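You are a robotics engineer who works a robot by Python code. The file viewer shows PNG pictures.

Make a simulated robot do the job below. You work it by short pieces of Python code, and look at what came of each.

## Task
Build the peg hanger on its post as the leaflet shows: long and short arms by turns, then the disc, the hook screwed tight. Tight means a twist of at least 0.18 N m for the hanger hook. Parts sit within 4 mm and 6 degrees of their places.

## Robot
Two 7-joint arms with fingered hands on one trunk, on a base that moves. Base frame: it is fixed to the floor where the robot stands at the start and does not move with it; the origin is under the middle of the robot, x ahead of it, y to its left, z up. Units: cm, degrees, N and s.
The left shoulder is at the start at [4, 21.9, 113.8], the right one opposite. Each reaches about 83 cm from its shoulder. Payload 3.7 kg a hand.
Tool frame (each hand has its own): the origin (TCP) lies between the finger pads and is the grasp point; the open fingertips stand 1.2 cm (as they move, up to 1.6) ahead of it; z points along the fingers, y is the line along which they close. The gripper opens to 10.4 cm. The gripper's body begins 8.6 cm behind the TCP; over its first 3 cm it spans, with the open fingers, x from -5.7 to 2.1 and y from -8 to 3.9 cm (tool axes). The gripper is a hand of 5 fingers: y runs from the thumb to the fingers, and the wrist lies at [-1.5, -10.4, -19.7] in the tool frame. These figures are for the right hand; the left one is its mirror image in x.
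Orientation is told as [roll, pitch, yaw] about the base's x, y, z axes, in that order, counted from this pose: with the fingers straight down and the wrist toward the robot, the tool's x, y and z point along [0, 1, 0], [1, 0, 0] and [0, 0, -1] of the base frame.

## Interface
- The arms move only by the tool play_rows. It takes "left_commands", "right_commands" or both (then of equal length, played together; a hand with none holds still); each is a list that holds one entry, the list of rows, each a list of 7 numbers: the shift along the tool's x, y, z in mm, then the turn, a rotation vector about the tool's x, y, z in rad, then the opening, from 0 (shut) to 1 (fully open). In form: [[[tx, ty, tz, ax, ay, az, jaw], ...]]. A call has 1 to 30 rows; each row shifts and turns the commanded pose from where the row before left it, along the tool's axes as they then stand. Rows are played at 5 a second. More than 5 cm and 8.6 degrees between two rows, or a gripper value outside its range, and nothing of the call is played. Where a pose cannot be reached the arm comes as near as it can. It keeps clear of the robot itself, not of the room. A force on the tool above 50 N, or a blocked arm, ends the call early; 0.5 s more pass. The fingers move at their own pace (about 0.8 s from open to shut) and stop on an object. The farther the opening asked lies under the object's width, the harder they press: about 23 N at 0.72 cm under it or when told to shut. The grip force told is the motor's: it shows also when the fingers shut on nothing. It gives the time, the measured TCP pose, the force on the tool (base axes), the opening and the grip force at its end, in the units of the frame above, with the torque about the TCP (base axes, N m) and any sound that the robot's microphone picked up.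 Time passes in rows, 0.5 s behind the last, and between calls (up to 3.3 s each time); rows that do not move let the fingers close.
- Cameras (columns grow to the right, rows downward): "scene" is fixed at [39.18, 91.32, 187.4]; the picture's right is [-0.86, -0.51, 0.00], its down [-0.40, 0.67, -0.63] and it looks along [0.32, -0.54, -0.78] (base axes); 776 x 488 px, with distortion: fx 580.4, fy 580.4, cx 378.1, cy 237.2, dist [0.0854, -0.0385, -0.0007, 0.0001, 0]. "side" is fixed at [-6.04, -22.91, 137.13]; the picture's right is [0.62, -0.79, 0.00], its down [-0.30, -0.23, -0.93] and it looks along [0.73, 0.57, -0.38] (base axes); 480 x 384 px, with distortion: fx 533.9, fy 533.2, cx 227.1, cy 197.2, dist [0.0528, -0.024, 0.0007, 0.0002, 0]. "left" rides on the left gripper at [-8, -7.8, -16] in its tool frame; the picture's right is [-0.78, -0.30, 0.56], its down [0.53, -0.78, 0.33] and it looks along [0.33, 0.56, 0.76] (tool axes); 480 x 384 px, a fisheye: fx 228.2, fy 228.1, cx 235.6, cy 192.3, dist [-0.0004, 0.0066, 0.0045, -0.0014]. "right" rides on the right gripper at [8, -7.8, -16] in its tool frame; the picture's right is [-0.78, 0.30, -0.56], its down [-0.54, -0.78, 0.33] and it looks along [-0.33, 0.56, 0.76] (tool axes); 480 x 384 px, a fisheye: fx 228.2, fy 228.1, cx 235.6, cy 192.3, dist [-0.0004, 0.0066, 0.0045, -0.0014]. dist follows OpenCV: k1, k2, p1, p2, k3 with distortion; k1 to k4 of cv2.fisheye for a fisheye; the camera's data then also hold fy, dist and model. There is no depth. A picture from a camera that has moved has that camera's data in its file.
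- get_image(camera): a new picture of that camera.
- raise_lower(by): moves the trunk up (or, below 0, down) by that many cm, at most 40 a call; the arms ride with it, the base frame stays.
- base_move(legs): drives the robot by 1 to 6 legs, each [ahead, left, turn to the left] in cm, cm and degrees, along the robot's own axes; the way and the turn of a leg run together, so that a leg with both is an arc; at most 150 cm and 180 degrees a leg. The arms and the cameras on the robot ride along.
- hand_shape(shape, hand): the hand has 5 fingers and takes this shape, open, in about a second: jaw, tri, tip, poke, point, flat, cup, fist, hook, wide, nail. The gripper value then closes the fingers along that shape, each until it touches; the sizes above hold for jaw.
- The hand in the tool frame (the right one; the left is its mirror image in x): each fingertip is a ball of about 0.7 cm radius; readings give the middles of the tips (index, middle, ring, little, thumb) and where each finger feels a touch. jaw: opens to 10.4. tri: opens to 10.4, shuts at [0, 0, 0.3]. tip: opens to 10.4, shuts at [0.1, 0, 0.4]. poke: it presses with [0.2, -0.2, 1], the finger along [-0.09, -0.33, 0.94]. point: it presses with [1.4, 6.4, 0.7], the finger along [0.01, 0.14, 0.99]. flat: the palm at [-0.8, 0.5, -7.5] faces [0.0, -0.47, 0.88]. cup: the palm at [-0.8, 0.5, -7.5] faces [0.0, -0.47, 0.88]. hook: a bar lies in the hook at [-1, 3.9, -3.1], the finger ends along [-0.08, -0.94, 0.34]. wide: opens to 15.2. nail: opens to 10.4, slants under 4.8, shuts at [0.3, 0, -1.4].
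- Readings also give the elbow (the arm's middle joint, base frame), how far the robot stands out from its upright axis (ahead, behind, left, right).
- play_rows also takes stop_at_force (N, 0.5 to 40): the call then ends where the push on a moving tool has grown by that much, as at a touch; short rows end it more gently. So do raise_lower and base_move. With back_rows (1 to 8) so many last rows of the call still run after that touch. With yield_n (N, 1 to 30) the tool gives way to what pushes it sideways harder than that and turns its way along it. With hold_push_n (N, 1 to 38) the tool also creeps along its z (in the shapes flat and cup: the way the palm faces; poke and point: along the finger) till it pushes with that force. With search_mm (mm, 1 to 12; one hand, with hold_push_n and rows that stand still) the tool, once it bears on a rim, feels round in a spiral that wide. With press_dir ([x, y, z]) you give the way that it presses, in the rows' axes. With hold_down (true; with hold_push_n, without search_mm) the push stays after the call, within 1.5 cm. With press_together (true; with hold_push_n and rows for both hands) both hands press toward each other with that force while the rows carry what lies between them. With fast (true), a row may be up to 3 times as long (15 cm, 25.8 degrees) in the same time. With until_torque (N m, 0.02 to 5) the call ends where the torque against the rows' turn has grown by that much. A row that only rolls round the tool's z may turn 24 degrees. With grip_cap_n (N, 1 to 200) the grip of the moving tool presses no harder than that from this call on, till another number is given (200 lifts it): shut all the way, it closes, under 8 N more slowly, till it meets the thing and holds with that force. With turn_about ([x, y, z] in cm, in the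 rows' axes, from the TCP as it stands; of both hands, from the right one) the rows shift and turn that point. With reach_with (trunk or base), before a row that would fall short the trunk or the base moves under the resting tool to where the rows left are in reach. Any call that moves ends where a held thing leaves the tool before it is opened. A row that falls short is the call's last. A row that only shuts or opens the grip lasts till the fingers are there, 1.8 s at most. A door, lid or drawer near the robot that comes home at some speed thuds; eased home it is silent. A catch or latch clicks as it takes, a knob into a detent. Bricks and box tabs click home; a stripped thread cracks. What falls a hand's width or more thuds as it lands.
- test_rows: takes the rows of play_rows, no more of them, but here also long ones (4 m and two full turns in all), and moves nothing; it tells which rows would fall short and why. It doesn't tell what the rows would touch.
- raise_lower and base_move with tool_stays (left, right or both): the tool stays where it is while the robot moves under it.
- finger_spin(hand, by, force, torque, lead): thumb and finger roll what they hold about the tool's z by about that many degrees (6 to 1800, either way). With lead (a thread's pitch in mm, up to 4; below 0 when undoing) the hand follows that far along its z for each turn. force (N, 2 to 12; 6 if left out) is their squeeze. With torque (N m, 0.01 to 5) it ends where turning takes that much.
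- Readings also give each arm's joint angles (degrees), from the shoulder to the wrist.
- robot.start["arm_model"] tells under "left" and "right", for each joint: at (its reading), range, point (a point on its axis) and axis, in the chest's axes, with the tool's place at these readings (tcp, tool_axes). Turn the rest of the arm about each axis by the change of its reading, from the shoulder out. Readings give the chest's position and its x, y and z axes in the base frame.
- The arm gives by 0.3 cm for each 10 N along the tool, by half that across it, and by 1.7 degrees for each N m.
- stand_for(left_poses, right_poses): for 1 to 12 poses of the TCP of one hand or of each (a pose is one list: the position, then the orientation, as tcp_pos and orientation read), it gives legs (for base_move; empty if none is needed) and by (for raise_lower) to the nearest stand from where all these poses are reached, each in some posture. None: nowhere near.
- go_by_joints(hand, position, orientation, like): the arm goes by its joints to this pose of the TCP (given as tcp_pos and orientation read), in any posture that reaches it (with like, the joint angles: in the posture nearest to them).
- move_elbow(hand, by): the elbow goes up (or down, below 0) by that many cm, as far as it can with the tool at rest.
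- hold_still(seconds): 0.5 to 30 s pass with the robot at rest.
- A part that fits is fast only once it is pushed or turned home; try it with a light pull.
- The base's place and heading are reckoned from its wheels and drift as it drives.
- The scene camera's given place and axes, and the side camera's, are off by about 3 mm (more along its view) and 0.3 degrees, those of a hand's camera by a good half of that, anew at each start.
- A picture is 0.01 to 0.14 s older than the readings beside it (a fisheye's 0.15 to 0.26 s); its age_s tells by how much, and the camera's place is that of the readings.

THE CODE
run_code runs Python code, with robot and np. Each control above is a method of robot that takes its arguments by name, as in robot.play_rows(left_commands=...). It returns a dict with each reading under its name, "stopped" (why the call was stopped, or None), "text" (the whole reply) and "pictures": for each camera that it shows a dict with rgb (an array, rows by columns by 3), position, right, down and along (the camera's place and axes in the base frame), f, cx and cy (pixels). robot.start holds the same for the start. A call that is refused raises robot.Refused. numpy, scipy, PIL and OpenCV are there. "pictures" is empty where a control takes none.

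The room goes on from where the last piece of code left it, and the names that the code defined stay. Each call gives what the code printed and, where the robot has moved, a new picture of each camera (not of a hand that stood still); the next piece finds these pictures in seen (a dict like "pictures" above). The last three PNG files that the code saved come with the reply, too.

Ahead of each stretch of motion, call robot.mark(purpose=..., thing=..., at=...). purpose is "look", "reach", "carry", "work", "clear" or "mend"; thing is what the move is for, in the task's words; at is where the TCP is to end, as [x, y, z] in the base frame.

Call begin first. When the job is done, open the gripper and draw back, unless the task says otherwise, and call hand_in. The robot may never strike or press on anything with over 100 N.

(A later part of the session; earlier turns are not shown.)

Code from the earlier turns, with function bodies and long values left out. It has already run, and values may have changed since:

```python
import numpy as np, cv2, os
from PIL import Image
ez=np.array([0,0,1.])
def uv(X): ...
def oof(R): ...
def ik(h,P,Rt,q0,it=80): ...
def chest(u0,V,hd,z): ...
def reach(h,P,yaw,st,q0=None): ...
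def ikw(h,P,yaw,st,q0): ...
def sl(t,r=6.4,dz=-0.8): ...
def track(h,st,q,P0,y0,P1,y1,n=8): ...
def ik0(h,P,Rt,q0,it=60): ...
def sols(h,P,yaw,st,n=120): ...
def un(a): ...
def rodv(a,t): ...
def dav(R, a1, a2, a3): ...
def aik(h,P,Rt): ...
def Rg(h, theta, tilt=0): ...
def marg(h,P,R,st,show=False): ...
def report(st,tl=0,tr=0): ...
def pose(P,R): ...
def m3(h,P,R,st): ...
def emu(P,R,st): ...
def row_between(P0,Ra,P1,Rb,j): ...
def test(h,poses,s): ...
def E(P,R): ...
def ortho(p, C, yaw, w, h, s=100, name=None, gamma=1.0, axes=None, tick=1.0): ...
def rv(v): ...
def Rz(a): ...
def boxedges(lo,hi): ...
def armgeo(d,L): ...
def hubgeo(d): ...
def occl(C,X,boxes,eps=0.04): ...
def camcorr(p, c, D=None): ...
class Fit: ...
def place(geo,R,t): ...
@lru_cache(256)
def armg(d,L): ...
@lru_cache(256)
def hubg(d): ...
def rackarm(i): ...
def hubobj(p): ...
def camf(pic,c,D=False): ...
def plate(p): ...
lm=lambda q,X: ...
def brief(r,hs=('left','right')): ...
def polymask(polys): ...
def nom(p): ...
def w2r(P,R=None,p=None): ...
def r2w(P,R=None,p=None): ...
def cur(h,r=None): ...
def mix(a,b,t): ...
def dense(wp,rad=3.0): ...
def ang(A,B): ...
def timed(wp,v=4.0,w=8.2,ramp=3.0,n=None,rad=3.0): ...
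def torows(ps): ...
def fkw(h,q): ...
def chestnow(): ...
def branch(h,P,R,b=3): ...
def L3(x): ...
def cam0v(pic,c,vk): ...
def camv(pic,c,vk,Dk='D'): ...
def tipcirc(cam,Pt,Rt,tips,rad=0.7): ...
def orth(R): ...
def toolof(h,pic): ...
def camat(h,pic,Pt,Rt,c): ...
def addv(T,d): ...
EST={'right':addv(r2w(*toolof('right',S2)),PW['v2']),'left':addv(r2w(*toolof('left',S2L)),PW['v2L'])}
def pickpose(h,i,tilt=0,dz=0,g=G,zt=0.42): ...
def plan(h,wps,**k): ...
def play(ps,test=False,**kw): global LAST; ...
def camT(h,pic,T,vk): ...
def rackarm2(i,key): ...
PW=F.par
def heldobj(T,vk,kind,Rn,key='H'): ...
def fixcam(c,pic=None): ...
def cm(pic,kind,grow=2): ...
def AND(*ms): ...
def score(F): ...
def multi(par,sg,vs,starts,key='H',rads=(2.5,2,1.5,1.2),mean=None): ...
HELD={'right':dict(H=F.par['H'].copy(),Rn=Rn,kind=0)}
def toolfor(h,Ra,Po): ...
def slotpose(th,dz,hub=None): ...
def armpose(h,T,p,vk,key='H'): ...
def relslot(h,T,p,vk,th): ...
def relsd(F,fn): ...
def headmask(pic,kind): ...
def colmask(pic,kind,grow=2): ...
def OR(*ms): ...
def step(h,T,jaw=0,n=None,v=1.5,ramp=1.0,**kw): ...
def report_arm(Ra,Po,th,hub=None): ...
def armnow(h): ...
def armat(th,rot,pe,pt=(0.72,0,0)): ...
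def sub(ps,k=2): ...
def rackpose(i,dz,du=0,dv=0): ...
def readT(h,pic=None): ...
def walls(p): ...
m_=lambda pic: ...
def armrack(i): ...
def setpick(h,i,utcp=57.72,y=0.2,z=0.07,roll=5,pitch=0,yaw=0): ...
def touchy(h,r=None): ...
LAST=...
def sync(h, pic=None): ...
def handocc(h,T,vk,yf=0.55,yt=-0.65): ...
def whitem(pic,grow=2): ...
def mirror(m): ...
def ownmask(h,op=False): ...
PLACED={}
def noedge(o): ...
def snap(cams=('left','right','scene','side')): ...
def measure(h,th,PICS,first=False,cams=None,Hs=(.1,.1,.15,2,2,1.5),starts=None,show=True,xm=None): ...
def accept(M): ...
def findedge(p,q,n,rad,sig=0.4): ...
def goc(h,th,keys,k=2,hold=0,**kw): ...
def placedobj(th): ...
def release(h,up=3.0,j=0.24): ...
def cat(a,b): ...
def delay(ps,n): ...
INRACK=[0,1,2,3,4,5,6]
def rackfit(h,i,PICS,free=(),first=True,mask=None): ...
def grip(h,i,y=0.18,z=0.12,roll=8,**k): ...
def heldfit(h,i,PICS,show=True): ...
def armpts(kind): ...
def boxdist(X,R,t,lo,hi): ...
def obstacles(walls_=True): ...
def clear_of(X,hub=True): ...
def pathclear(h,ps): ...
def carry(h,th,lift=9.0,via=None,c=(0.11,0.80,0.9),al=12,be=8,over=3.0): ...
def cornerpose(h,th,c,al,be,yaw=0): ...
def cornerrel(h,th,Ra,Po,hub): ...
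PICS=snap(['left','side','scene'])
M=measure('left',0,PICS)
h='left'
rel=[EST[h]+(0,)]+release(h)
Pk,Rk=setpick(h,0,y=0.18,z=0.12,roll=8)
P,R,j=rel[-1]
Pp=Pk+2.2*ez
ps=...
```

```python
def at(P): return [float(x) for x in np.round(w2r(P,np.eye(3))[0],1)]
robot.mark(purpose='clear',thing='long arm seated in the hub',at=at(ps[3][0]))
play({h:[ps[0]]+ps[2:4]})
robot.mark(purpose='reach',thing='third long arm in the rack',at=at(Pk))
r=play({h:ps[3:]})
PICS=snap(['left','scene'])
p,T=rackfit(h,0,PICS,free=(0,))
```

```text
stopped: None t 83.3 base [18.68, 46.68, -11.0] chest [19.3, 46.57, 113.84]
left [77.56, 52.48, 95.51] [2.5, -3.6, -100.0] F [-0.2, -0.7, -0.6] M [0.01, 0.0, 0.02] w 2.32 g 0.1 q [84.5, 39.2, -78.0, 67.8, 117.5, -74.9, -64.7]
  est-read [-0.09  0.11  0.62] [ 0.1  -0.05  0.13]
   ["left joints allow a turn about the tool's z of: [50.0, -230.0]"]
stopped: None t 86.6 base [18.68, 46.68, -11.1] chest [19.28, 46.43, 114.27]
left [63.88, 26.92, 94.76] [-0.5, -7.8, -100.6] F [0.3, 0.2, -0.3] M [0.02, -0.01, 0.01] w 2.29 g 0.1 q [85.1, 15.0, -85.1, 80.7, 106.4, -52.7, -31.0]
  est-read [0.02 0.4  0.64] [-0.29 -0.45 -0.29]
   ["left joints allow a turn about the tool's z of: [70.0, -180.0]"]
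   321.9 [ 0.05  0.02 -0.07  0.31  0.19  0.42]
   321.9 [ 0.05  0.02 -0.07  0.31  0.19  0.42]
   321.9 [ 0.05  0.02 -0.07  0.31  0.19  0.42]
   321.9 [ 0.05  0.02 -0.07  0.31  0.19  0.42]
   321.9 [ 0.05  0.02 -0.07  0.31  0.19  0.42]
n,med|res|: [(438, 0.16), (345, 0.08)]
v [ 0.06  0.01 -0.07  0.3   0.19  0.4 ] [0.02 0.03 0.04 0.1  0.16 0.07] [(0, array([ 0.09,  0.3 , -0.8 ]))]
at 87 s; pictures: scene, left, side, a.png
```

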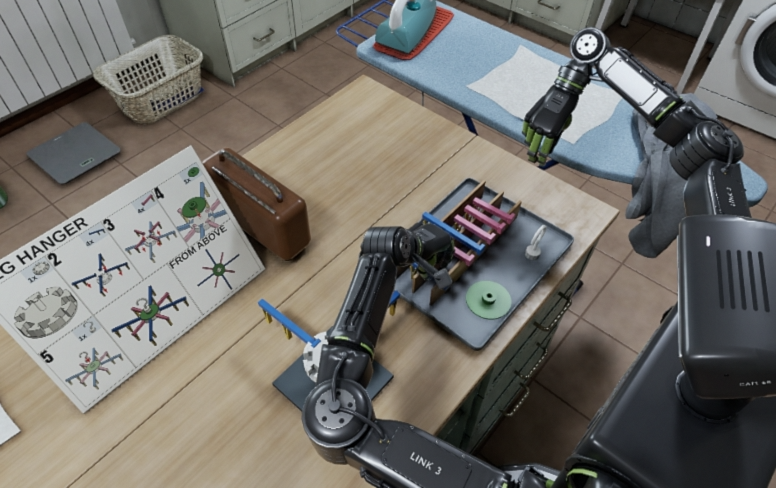

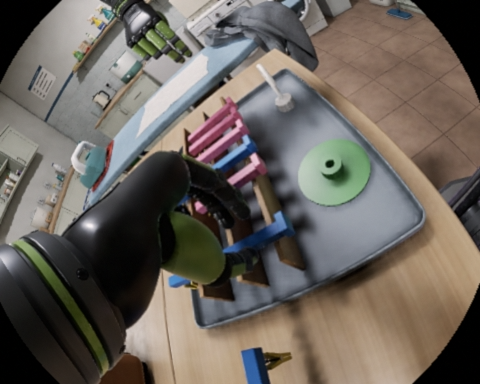

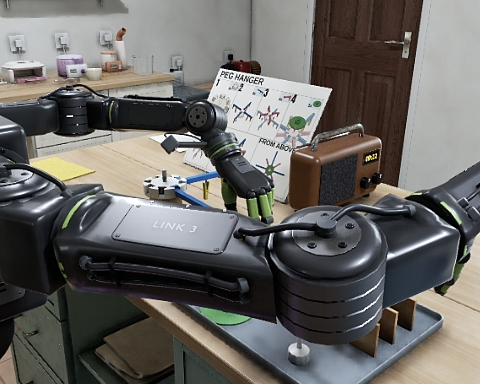

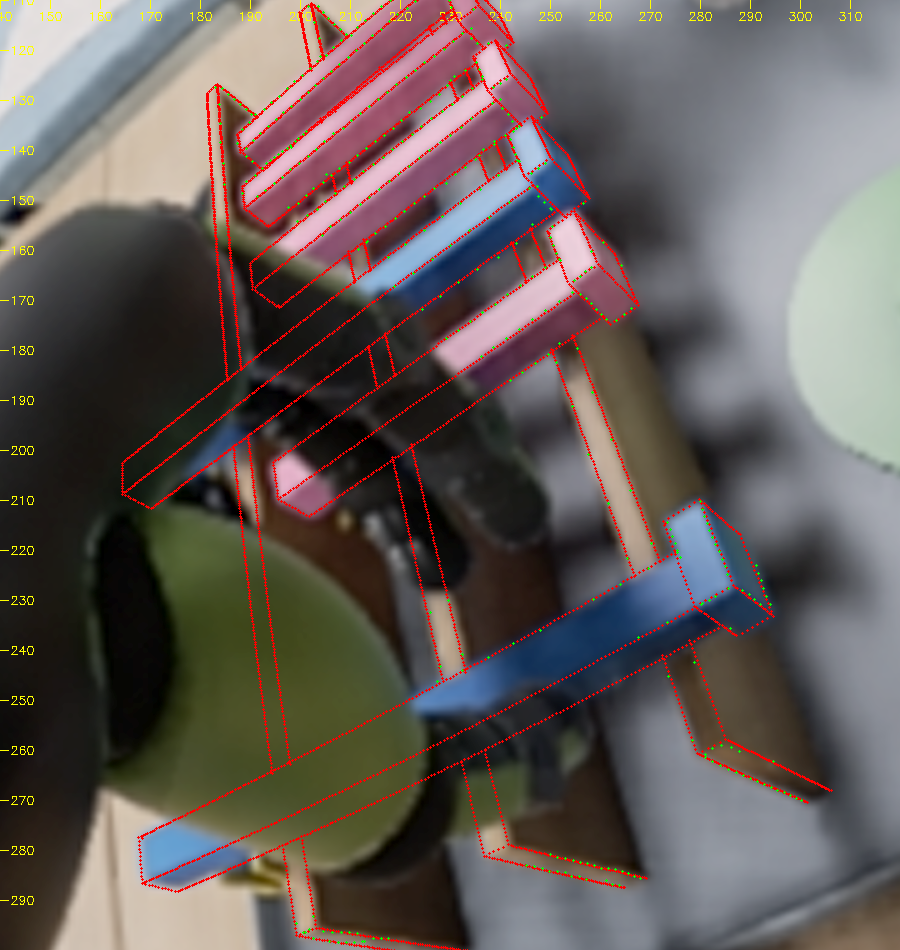

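```python
EST[h]=addv(T,p['v']); PW['a0']=p['a0'].copy()
r=grip(h,0)
PICS=snap(['left','scene'])
H,T=heldfit(h,0,PICS)
```

```text
stopped: None t 89.0 base [18.68, 46.68, -11.0] chest [19.28, 46.44, 114.27]
left [64.0, 27.13, 92.77] [0.0, -8.3, -101.9] F [-0.3, 0.0, -0.2] M [-0.02, 0.02, 0.0] w 0.6 g 22.5 q [82.3, 15.4, -85.0, 80.3, 105.8, -51.8, -34.4]
  est-read [-0.05  0.44  0.43] [ 0.29 -0.06  0.14]
   ["left joints allow a turn about the tool's z of: [70.0, -180.0]"]
[[-0.93, 1.03, 0.27], [0.95, 1.14, 0.41], [2.58, -0.74, -5.96], [3.59, -0.78, -6.69], [0.0, -1.06, 0.23]] [[-0.89, 0.62, 0.43], [0.91, 0.61, 0.36], None, None, [-0.03, -0.6, 0.3]]
v [-0.02  0.06  0.01 -0.13 -0.12 -0.05] H [-0.15  0.14  0.12  7.55  0.18 -0.48] score 44 touch y 0.01
at 89 s; pictures: scene, left, side, a.png
```

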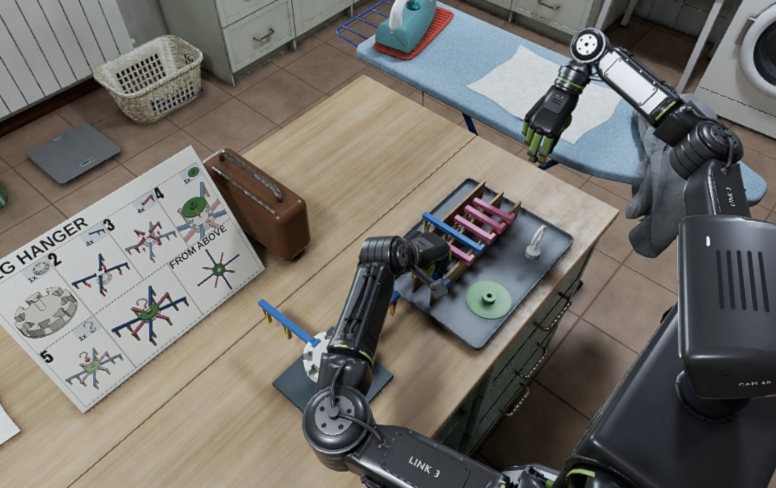

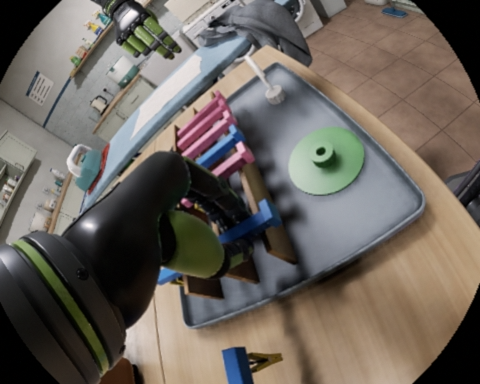

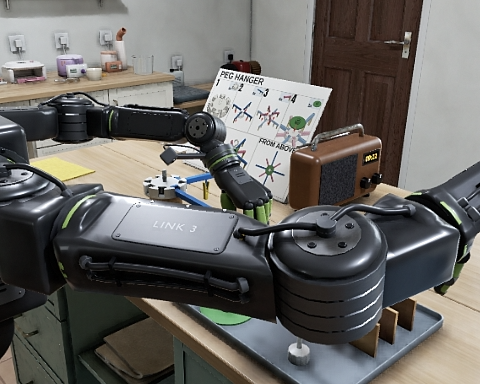

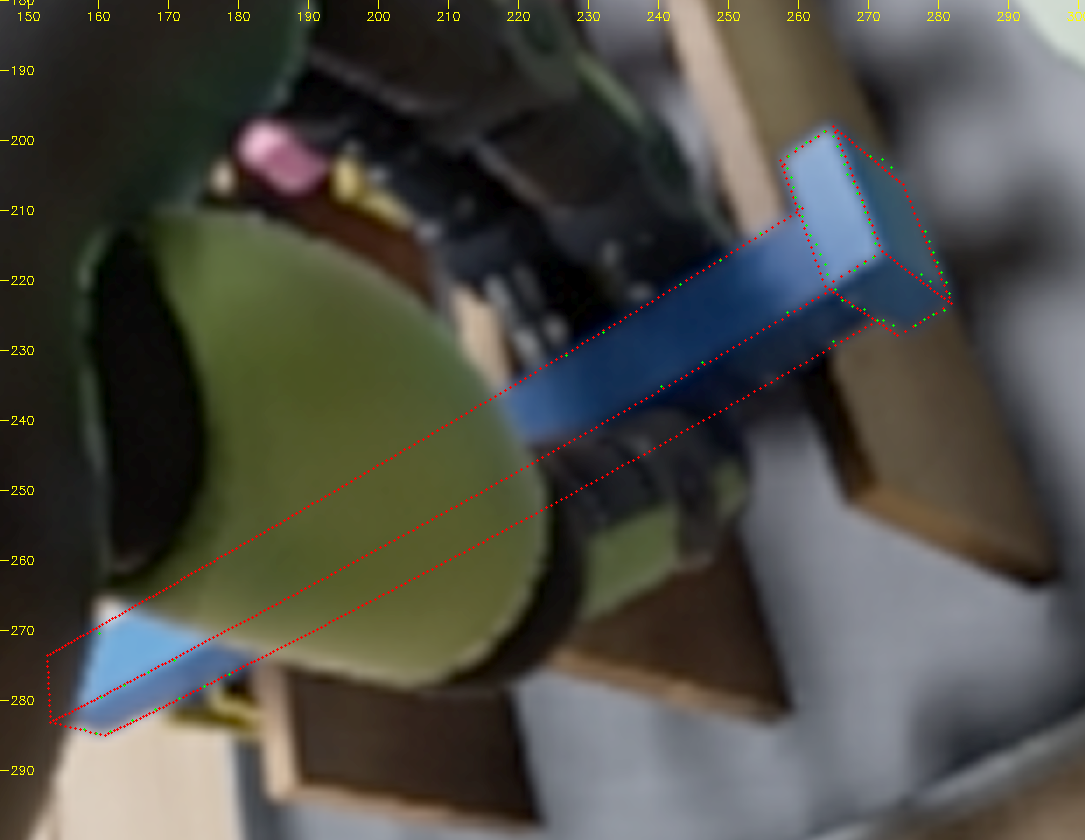

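```python
HELD[h]['H']=H; EST[h]=T; INRACK.remove(0); sync(h)
ps=carry(h,90,lift=11.5,c=(0.12,0.80,0.75),al=15,be=7,over=4.5)
for x in ps: print(np.round(np.r_[uv(x[0])],1), np.round(oof(x[1]),1), round(x[2],2))
```

```text
[0.  0.3 0.6 1.1 1.1 1.1 1.2 2.6 4.3 5.4 6.4 5.4 4.4 3.9 3.8 3.8 3.7 3.7 3.6 3.5 2.8 2.2 2.2 1.8 1.4 2.2 2.3 2.5 3.  2.7 2.8 2.4 2.8 2.3 1.4 1.1 0.7]
12 rows; every row is in reach
margins [40, 40, 39, 50, 59, 57, 50, 42, 35, 35, 35, 46, 47]
[57.7 39.5 93.2] [   0.    -8.2 -101.5] 0.0
[57.7 39.5 93.8] [   0.    -8.2 -101.5] 0.0
[57.7 39.5 95.7] [   0.    -8.2 -101.5] 0.0
[57.7 39.5 98.9] [   0.    -8.2 -101.5] 0.0
[ 57.7  39.5 102.6] [   0.    -8.2 -101.5] 0.0
[ 57.8  41.6 104.7] [  1.1  -7.9 -95.9] 0.0
[ 57.9  44.5 104.6] [  2.7  -7.5 -88.2] 0.0
[ 58.   47.5 104.5] [  4.3  -7.3 -80.4] 0.0
[ 58.2  50.4 104.4] [  6.   -7.4 -72.6] 0.0
[ 58.3  53.4 104.4] [  7.5  -7.7 -64.8] 0.0
[ 58.4  56.3 104.3] [  9.1  -8.2 -57.1] 0.0
[ 58.6  59.3 104.2] [ 10.5  -8.9 -49.3] 0.0
[ 58.7  62.2 104.2] [ 11.9  -9.8 -41.5] 0.0
[ 58.8  65.2 104.1] [ 13.1 -10.8 -33.8] 0.0
[ 59.   68.1 104. ] [ 14.2 -12.1 -26. ] 0.0
[ 59.1  71.1 103.9] [ 15.1 -13.4 -18.2] 0.0
[ 59.2  72.9 101.9] [ 15.6 -14.3 -13.4] 0.0
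[ 59.2  72.9 100. ] [ 15.6 -14.3 -13.4] 0.0
[59.2 72.9 99.4] [ 15.6 -14.3 -13.4] 0.0
at 89 s; pictures: scene, side
```

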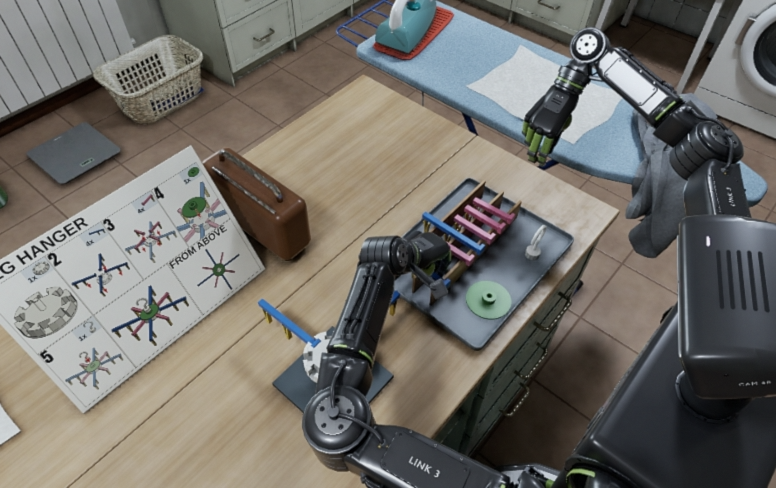

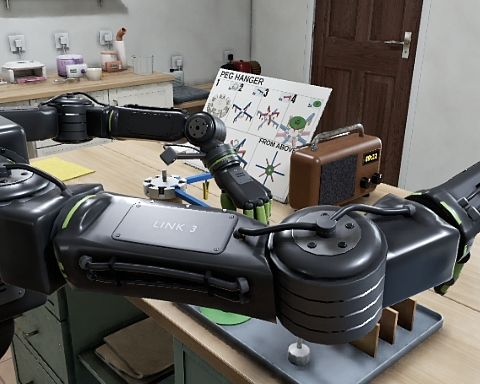

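```python
ps=carry(h,90,lift=12,c=(0.12,0.80,0.75),al=15,be=5,over=5.3)
robot.mark(purpose='carry',thing='third long arm to its hub slot',at=at(toolfor(h,*cornerpose(h,90,(0,.885,-1.71),0,0))[0]))
r=play({h:ps})
print(r['left_fingertips'],r['left_touch'])
PICS=snap(['left','side','scene']) 
M=measure('left',90,PICS,first=True,Hs=(.15,.1,.15,4,4,2))
```

```text
[0.  0.3 0.6 1.1 1.1 1.1 1.2 2.3 4.  5.4 6.8 6.5 5.3 4.5 4.3 4.3 4.2 4.2 4.1 4.  4.  3.3 2.8 2.8 1.9 1.3 2.  2.9 3.  3.6 3.5 3.3 3.5 2.9 2.8 2.3 1.3 1.  0.7]
12 rows; every row is in reach
margins [40, 40, 39, 48, 57, 57, 51, 43, 36, 35, 35, 46, 47]
stopped: None t 93.3 base [18.68, 46.68, -11.0] chest [19.24, 46.57, 114.18]
left [71.87, 59.94, 98.79] [15.6, -12.3, -13.7] F [-0.1, -0.1, -0.2] M [-0.01, 0.03, -0.04] w 0.43 g 23.3 q [105.4, 55.1, -104.8, 127.3, 43.7, -81.0, 72.2]
  est-read [-0.08  0.22  0.6 ] [-0.13  0.01  0.23]
   ["left joints allow a turn about the tool's z of: [230.0, -100.0]"]
[[-1.05, 0.86, 0.36], [0.47, 0.98, 0.39], [2.53, -0.53, -6.55], [3.68, -0.63, -6.94], [-0.11, -1.17, 0.28]] [[-1.01, 0.52, 0.29], [0.61, 0.67, 0.18], None, None, [-0.06, -0.69, 0.19]]
   316.2 [-0.   -0.25 -0.03  0.19  0.02 -0.15]
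   316.2 [-0.   -0.25 -0.03  0.19  0.02 -0.15]
   316.2 [-0.   -0.25 -0.03  0.19  0.02 -0.15]
   316.2 [-0.   -0.25 -0.03  0.19  0.02 -0.15]
   316.2 [-0.   -0.25 -0.03  0.19  0.02 -0.15]
n,med|res|: [(76, 0.2), (19, 0.8), (41, 0.33), (386, 0.16), (60, 0.19), (0, 0)]
H [-0.17  0.16  0.17  7.63  0.96 -1.66] [0.03 0.04 0.06 1.6  0.59 0.33] v [ 0.   -0.23 -0.03  0.13  0.09 -0.07] hub [0.02 0.02 0.01 0.17]
CORNER [-0.127  0.817  0.697] up,roll,yaw [14.5  4.7 -1.8]
at 93 s; pictures: scene, left, side, a.png
```

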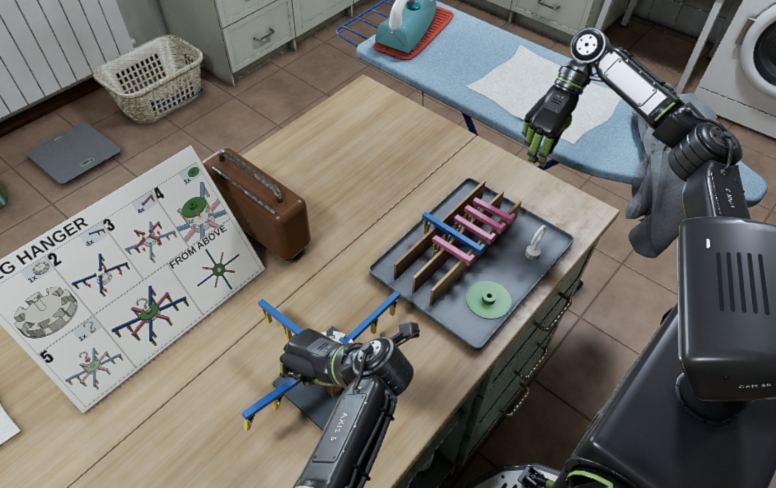

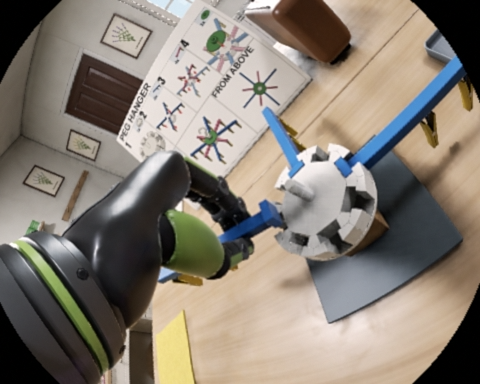

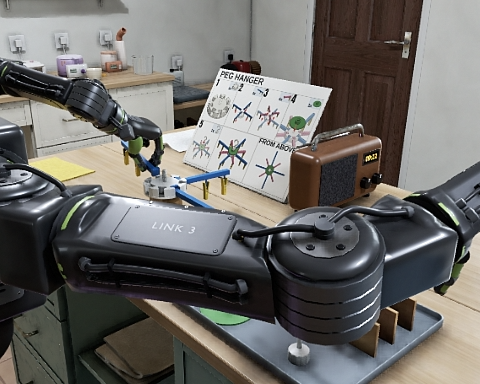

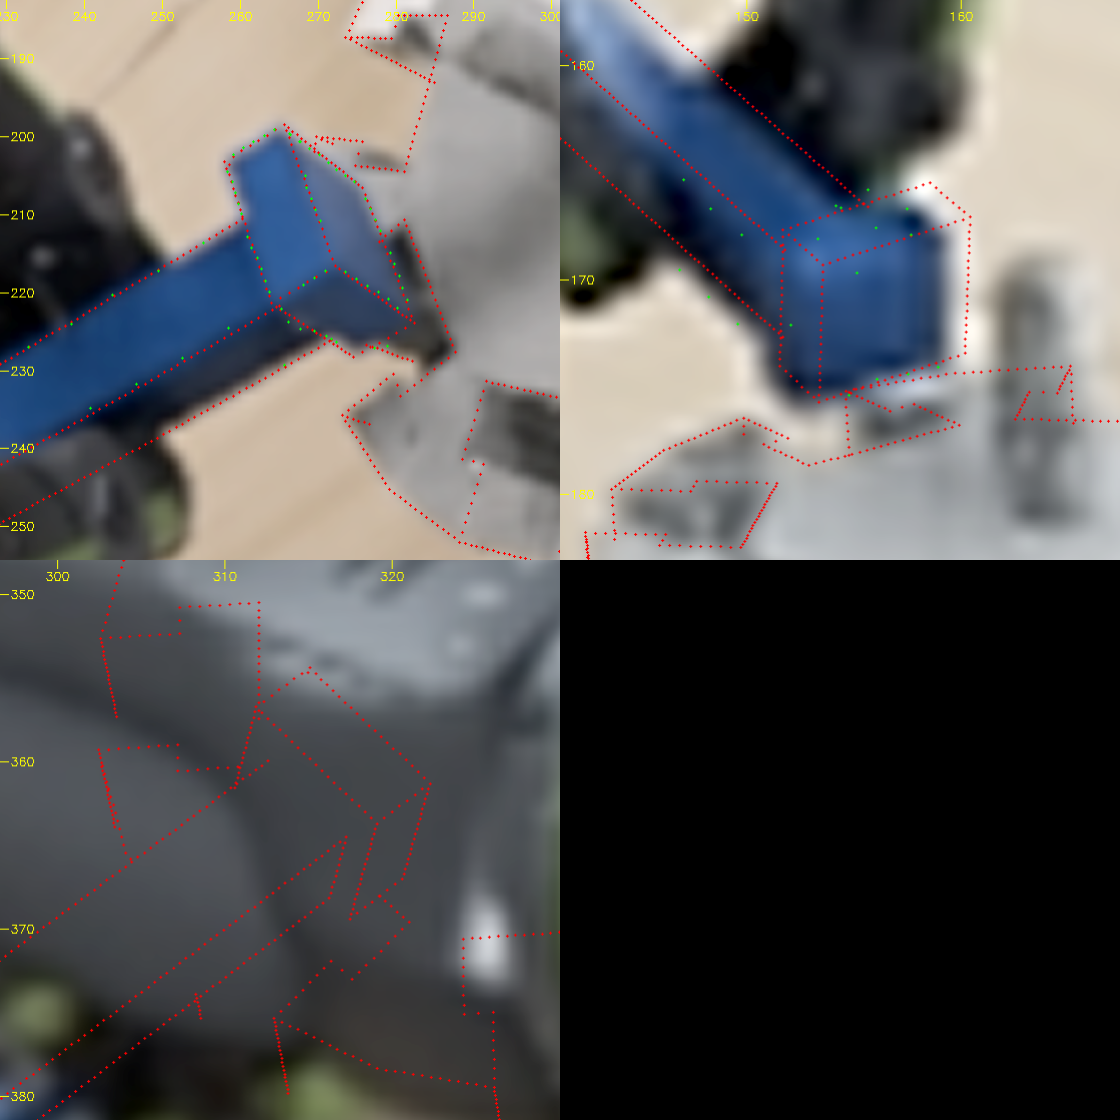

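```python
H0=HELD[h]['H'].copy()
st=[[0,0,0,0,0,0],[0,0.1,0.25,0,0,0],[.1,0.15,0.3,-5,0,0],[0.1,-0.1,0.2,0,3,0],[0.2,-0.15,0.1,0,0,-3],[0.1,0,0.2,-5,-3,0],[0,0,0.1,5,0,0]]
M=measure('left',90,PICS,first=True,cams=['left','side'],Hs=(.2,.2,.25,6,5,3),starts=st)
```

```text
   316.2 [-0.   -0.25 -0.03  0.19  0.02 -0.15]
   316.2 [-0.   -0.25 -0.03  0.19  0.02 -0.15]
   316.2 [-0.   -0.25 -0.03  0.19  0.02 -0.15]
   316.2 [-0.   -0.25 -0.03  0.19  0.02 -0.15]
   316.2 [-0.   -0.25 -0.03  0.19  0.02 -0.15]
   56.9 [-0.18  0.14  0.13  7.79  0.64 -1.4 ]
   56.9 [-0.18  0.14  0.13  7.79  0.64 -1.4 ]
   56.9 [-0.18  0.14  0.13  7.8   0.63 -1.4 ]
   57.1 [-0.17  0.14  0.14  7.77  0.65 -1.41]
   46.9 [-0.19  0.07  0.12  6.53  0.85 -1.95]
   56.9 [-0.18  0.14  0.13  7.79  0.64 -1.4 ]
   56.9 [-0.18  0.14  0.13  7.79  0.64 -1.4 ]
n,med|res|: [(71, 0.13), (20, 0.78), (385, 0.17), (60, 0.19)]
H [-0.17  0.15  0.15  7.74  0.54 -1.33] [0.04 0.07 0.13 1.93 1.09 0.63] v [-0.02 -0.21 -0.03  0.11  0.05  0.08] hub [0.01 0.03 0.   0.3 ]
CORNER [-0.128  0.813  0.693] up,roll,yaw [14.8  4.7 -1.4]
at 93 s; pictures: a.png
```

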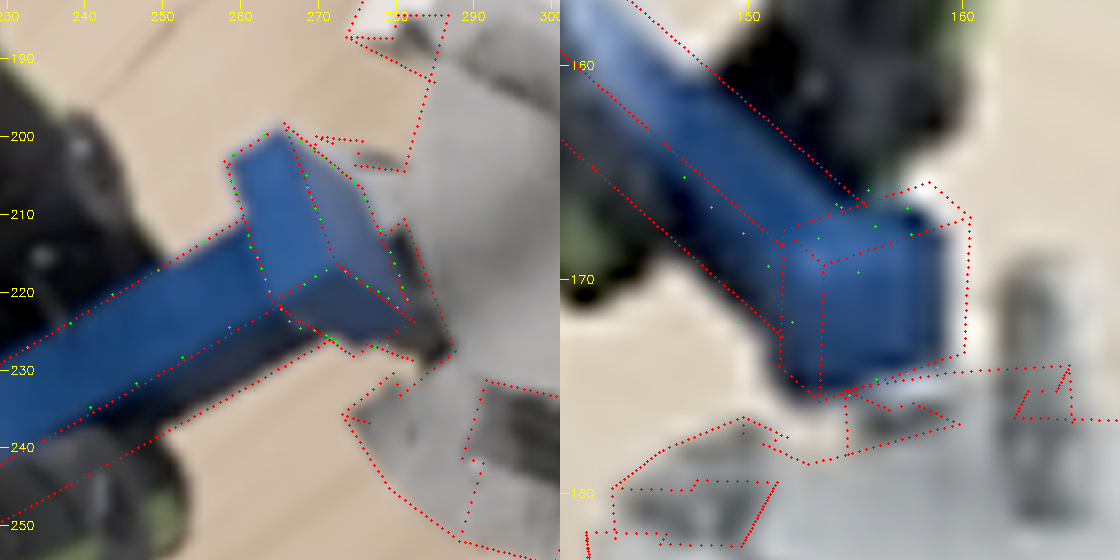

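```python
PICS=snap(['left','side','scene']); print({c:PICS[c].get('age_s') for c in PICS})
M=measure('left',90,PICS,first=True,cams=['left','side'],Hs=(.2,.2,.25,6,5,3),starts=st[:3])
```

```text
{'left': 0.175, 'side': 0.046, 'scene': 0.035}
   318.4 [-0.   -0.25 -0.03  0.2   0.02 -0.14]
   318.4 [-0.   -0.25 -0.03  0.2   0.02 -0.14]
   318.4 [-0.   -0.25 -0.03  0.2   0.02 -0.14]
   318.4 [-0.   -0.25 -0.03  0.2   0.02 -0.14]
   318.4 [-0.   -0.25 -0.03  0.2   0.02 -0.14]
   58.2 [-0.18  0.14  0.13  7.76  0.64 -1.4 ]
   58.2 [-0.18  0.14  0.13  7.76  0.64 -1.4 ]
   58.3 [-0.18  0.15  0.14  7.66  0.66 -1.4 ]
n,med|res|: [(75, 0.17), (19, 0.77), (387, 0.17), (59, 0.18)]
H [-0.17  0.15  0.15  7.54  0.53 -1.31] [0.04 0.07 0.13 1.77 1.08 0.62] v [-0.02 -0.21 -0.03  0.12  0.05  0.08] hub [0.01 0.03 0.   0.3 ]
CORNER [-0.128  0.804  0.686] up,roll,yaw [14.8  4.9 -1.4]
at 93 s; pictures: a.png
```

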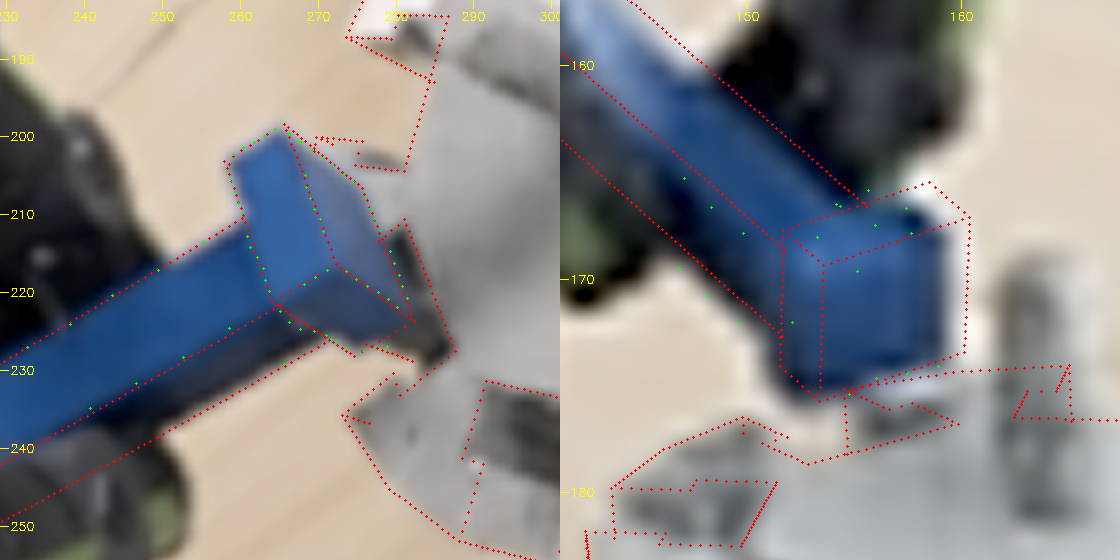

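```python
r=robot.get_image(camera='left'); print(r['text'][:600]); print([ (k,v) for k,v in r.items() if k not in('pictures','text')][:6])
print(toolof('left',r['pictures']['left'])[0], oof(toolof('left',r['pictures']['left'])[1]), LAST['left_tcp_pos'], LAST['left_orientation'], LAST['clock'])
d=np.abs(r['pictures']['left']['rgb'].astype(float)-PICS['left']['rgb']); print(d.mean())
F=M['F']; p=M['p']
G_=Fit(p,{},[(PICS['side'],fixcam('side',PICS['side']),[heldobj(M['T'],'v',0,HELD[h]['Rn']),hubobj]+[placedobj(t) for t in PLACED],None)]); G_.M=[F.M[3]]
im=G_.show(0,(115,135,235,215),9,None,gamma=0.9); Image.fromarray(im).save('a.png')
```

```text
taken
[('stopped', None), ('taken', '')]
[71.87125805 60.05812568 98.78527152] [ 15.60155728 -12.23523403 -13.64583627] [71.87, 59.94, 98.79] [15.6, -12.3, -13.7] 93.3
2.537834563078704
at 93 s; pictures: a.png
```

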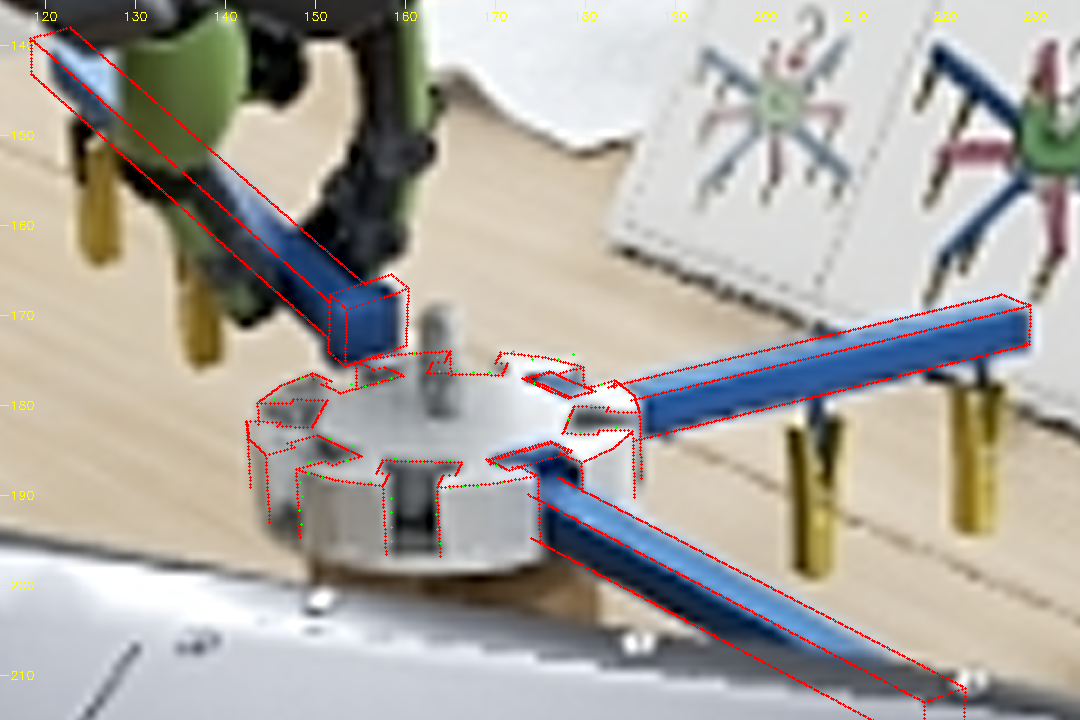

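```python
accept(M); EST[h]=(EST[h][0]+np.array([0,0.12,-0.05]),EST[h][1])
r=goc('left',90,[(0.12,0.80,0.22,16,6.5,-0.2)],k=2,hold=1,stop_at_force=3)
PICS=snap(['left','side']) 
M=measure('left',90,PICS,Hs=(.15,.15,.2,4,4,2),starts=st[:3])
```

```text
stopped: None t 94.1 base [18.68, 46.68, -11.0] chest [19.25, 46.57, 114.18]
left [71.82, 59.99, 98.62] [16.5, -13.7, -12.9] F [0.6, 0.2, 0.1] M [0.01, -0.01, 0.06] w 0.47 g 22.6 q [104.9, 54.7, -105.3, 128.4, 41.1, -82.8, 74.2]
  est-read [-0.12  0.2   0.35] [ 0.19 -0.34  0.32]
   ["left joints allow a turn about the tool's z of: [230.0, -100.0]"]
   [[-0.97, 0.99, 0.34], [0.76, 0.9, 0.3]] [-0.11, -1.17, 0.28] [[-0.98, 0.66, 0.35], [0.82, 0.54, 0.23], None, None, [-0.14, -0.73, 0.29]]
   58.4 [-0.35  0.02  0.09  5.3   1.63 -0.67]
   59.3 [-0.34  0.04  0.13  5.39  1.67 -0.69]
   54.0 [-0.32  0.14  0.11  6.03  1.1  -2.98]
n,med|res|: [(77, 0.23), (20, 0.37), (387, 0.15), (55, 0.21)]
H [-0.31  0.08  0.2   5.58  1.59 -0.63] [0.04 0.06 0.12 1.87 1.22 0.71] v [-0.08 -0.12  0.13 -0.06  0.42  0.07] hub [ 0.   -0.01  0.01  0.17]
CORNER [-0.142  0.861  0.281] up,roll,yaw [14.7  8.2 -0.1]
at 94 s; pictures: scene, side, a.png
```

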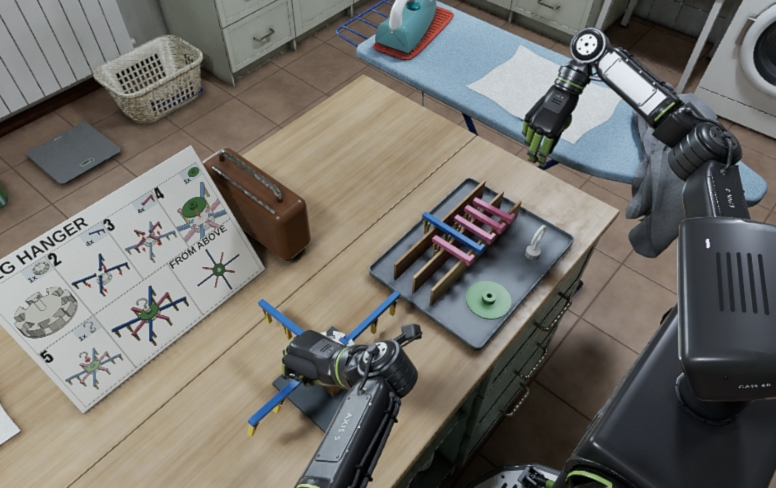

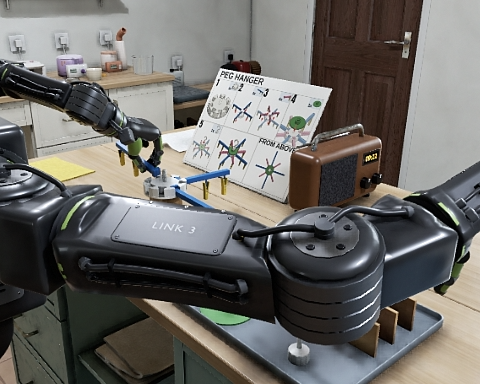

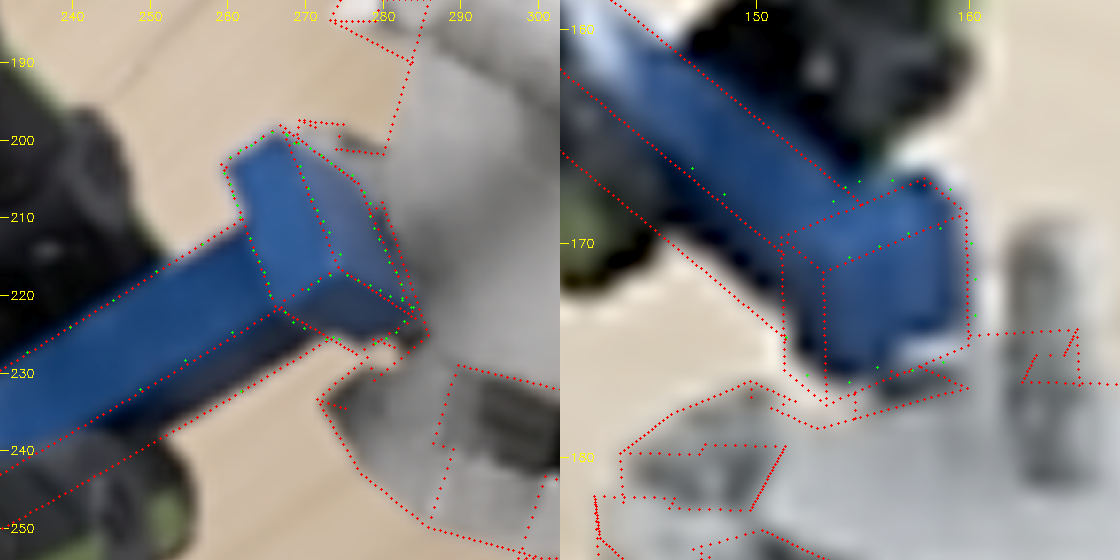

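```python
P0=snap(['left','side','scene'])
r=robot.hold_still(seconds=0.5); LAST=r; brief(r,('left',)); print(r['left_fingertips'],r['left_touch'])
PICS=snap(['left','side','scene'])
def pair(A,B,box,s):
    x0,y0,x1,y1=box
    return np.hstack([cv2.resize(P['rgb'][y0:y1,x0:x1],None,fx=s,fy=s,interpolation=cv2.INTER_CUBIC) for P in (A,B)])
a=pair(P0['side'],PICS['side'],(110,130,180,190),8); b=pair(P0['scene'],PICS['scene'],(235,375,305,435),8); c=pair(P0['left'],PICS['left'],(150,180,290,300),4)
Image.fromarray(np.vstack([a,b,c])).save('a.png')
```

```text
stopped: None t 94.7 base [18.68, 46.68, -11.0] chest [19.25, 46.57, 114.18]
left [71.82, 59.97, 98.62] [16.5, -13.7, -13.0] F [-0.1, 0.1, 0.3] M [-0.02, 0.01, 0.0] w 0.49 g 23.1 q [104.8, 54.6, -105.3, 128.3, 41.1, -82.8, 74.2]
[[-1.0, 0.89, 0.38], [1.03, 0.92, 0.24], [2.53, -0.53, -6.55], [3.68, -0.63, -6.94], [-0.15, -1.21, 0.34]] [[-0.99, 0.51, 0.44], [0.93, 0.57, 0.32], None, None, [-0.15, -0.75, 0.3]]
at 95 s; pictures: scene, side, a.png
```

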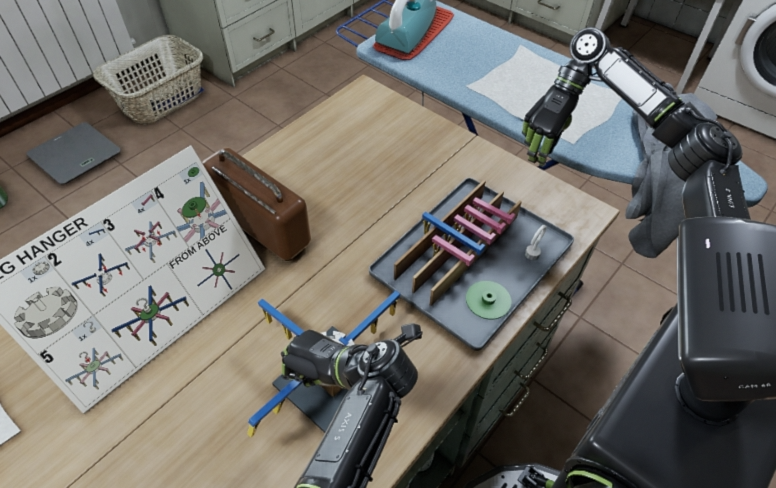

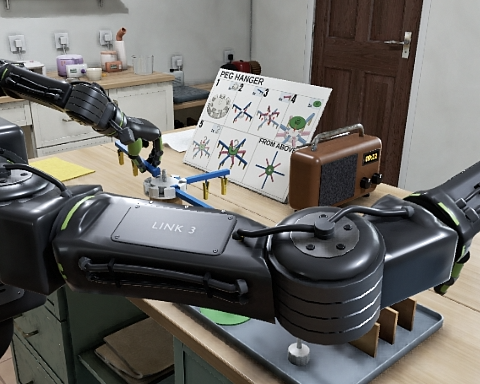

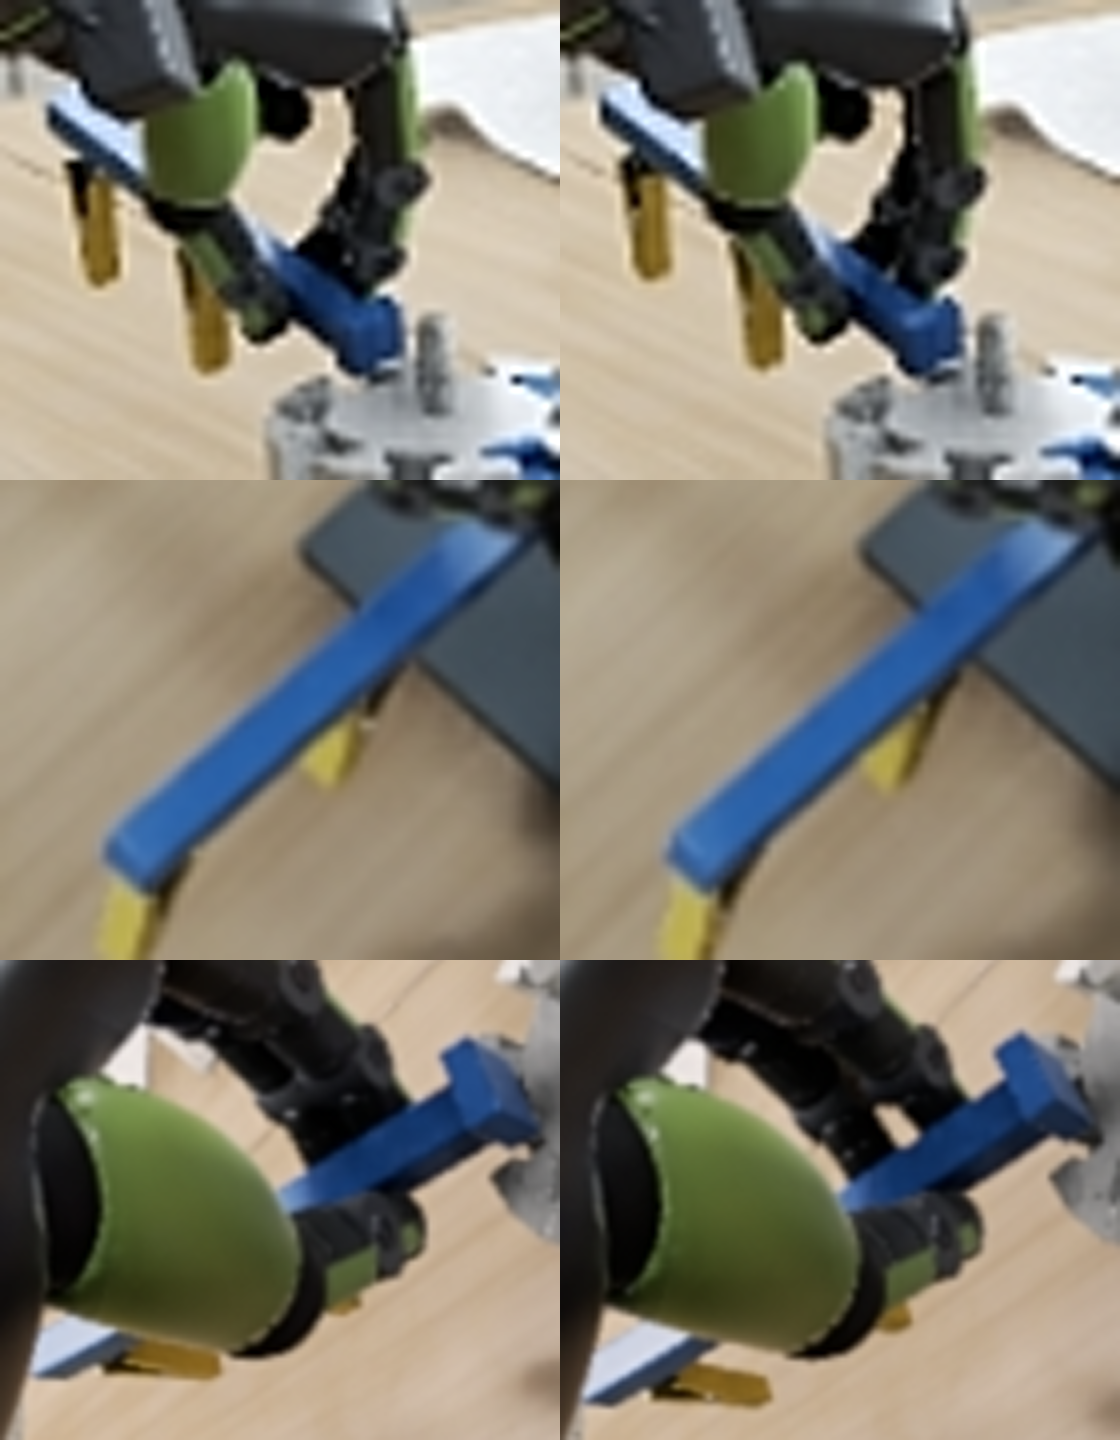

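```python
P0=PICS
r=robot.hold_still(seconds=1.0); LAST=r; brief(r,('left',)); print(r['left_fingertips'],r['left_touch'])
PICS=snap(['left','side','scene'])
a=pair(P0['side'],PICS['side'],(110,130,180,190),8); b=pair(P0['scene'],PICS['scene'],(235,375,305,435),8); c=pair(P0['left'],PICS['left'],(150,180,290,300),4)
Image.fromarray(np.vstack([a,b,c])).save('a.png')
```

```text
stopped: None t 95.7 base [18.68, 46.68, -11.0] chest [19.25, 46.57, 114.18]
left [71.82, 59.97, 98.62] [16.5, -13.7, -13.0] F [-0.3, -1.4, -0.9] M [-0.01, -0.01, -0.02] w 0.5 g 23.1 q [104.9, 54.6, -105.3, 128.3, 41.1, -82.8, 74.2]
[[-1.08, 0.91, 0.4], [1.03, 0.92, 0.24], [2.53, -0.53, -6.55], [3.68, -0.63, -6.94], [-0.1, -1.07, 0.32]] [[-0.96, 0.56, 0.38], [0.98, 0.54, 0.29], None, None, [-0.14, -0.73, 0.28]]
at 96 s; pictures: scene, side, a.png
```

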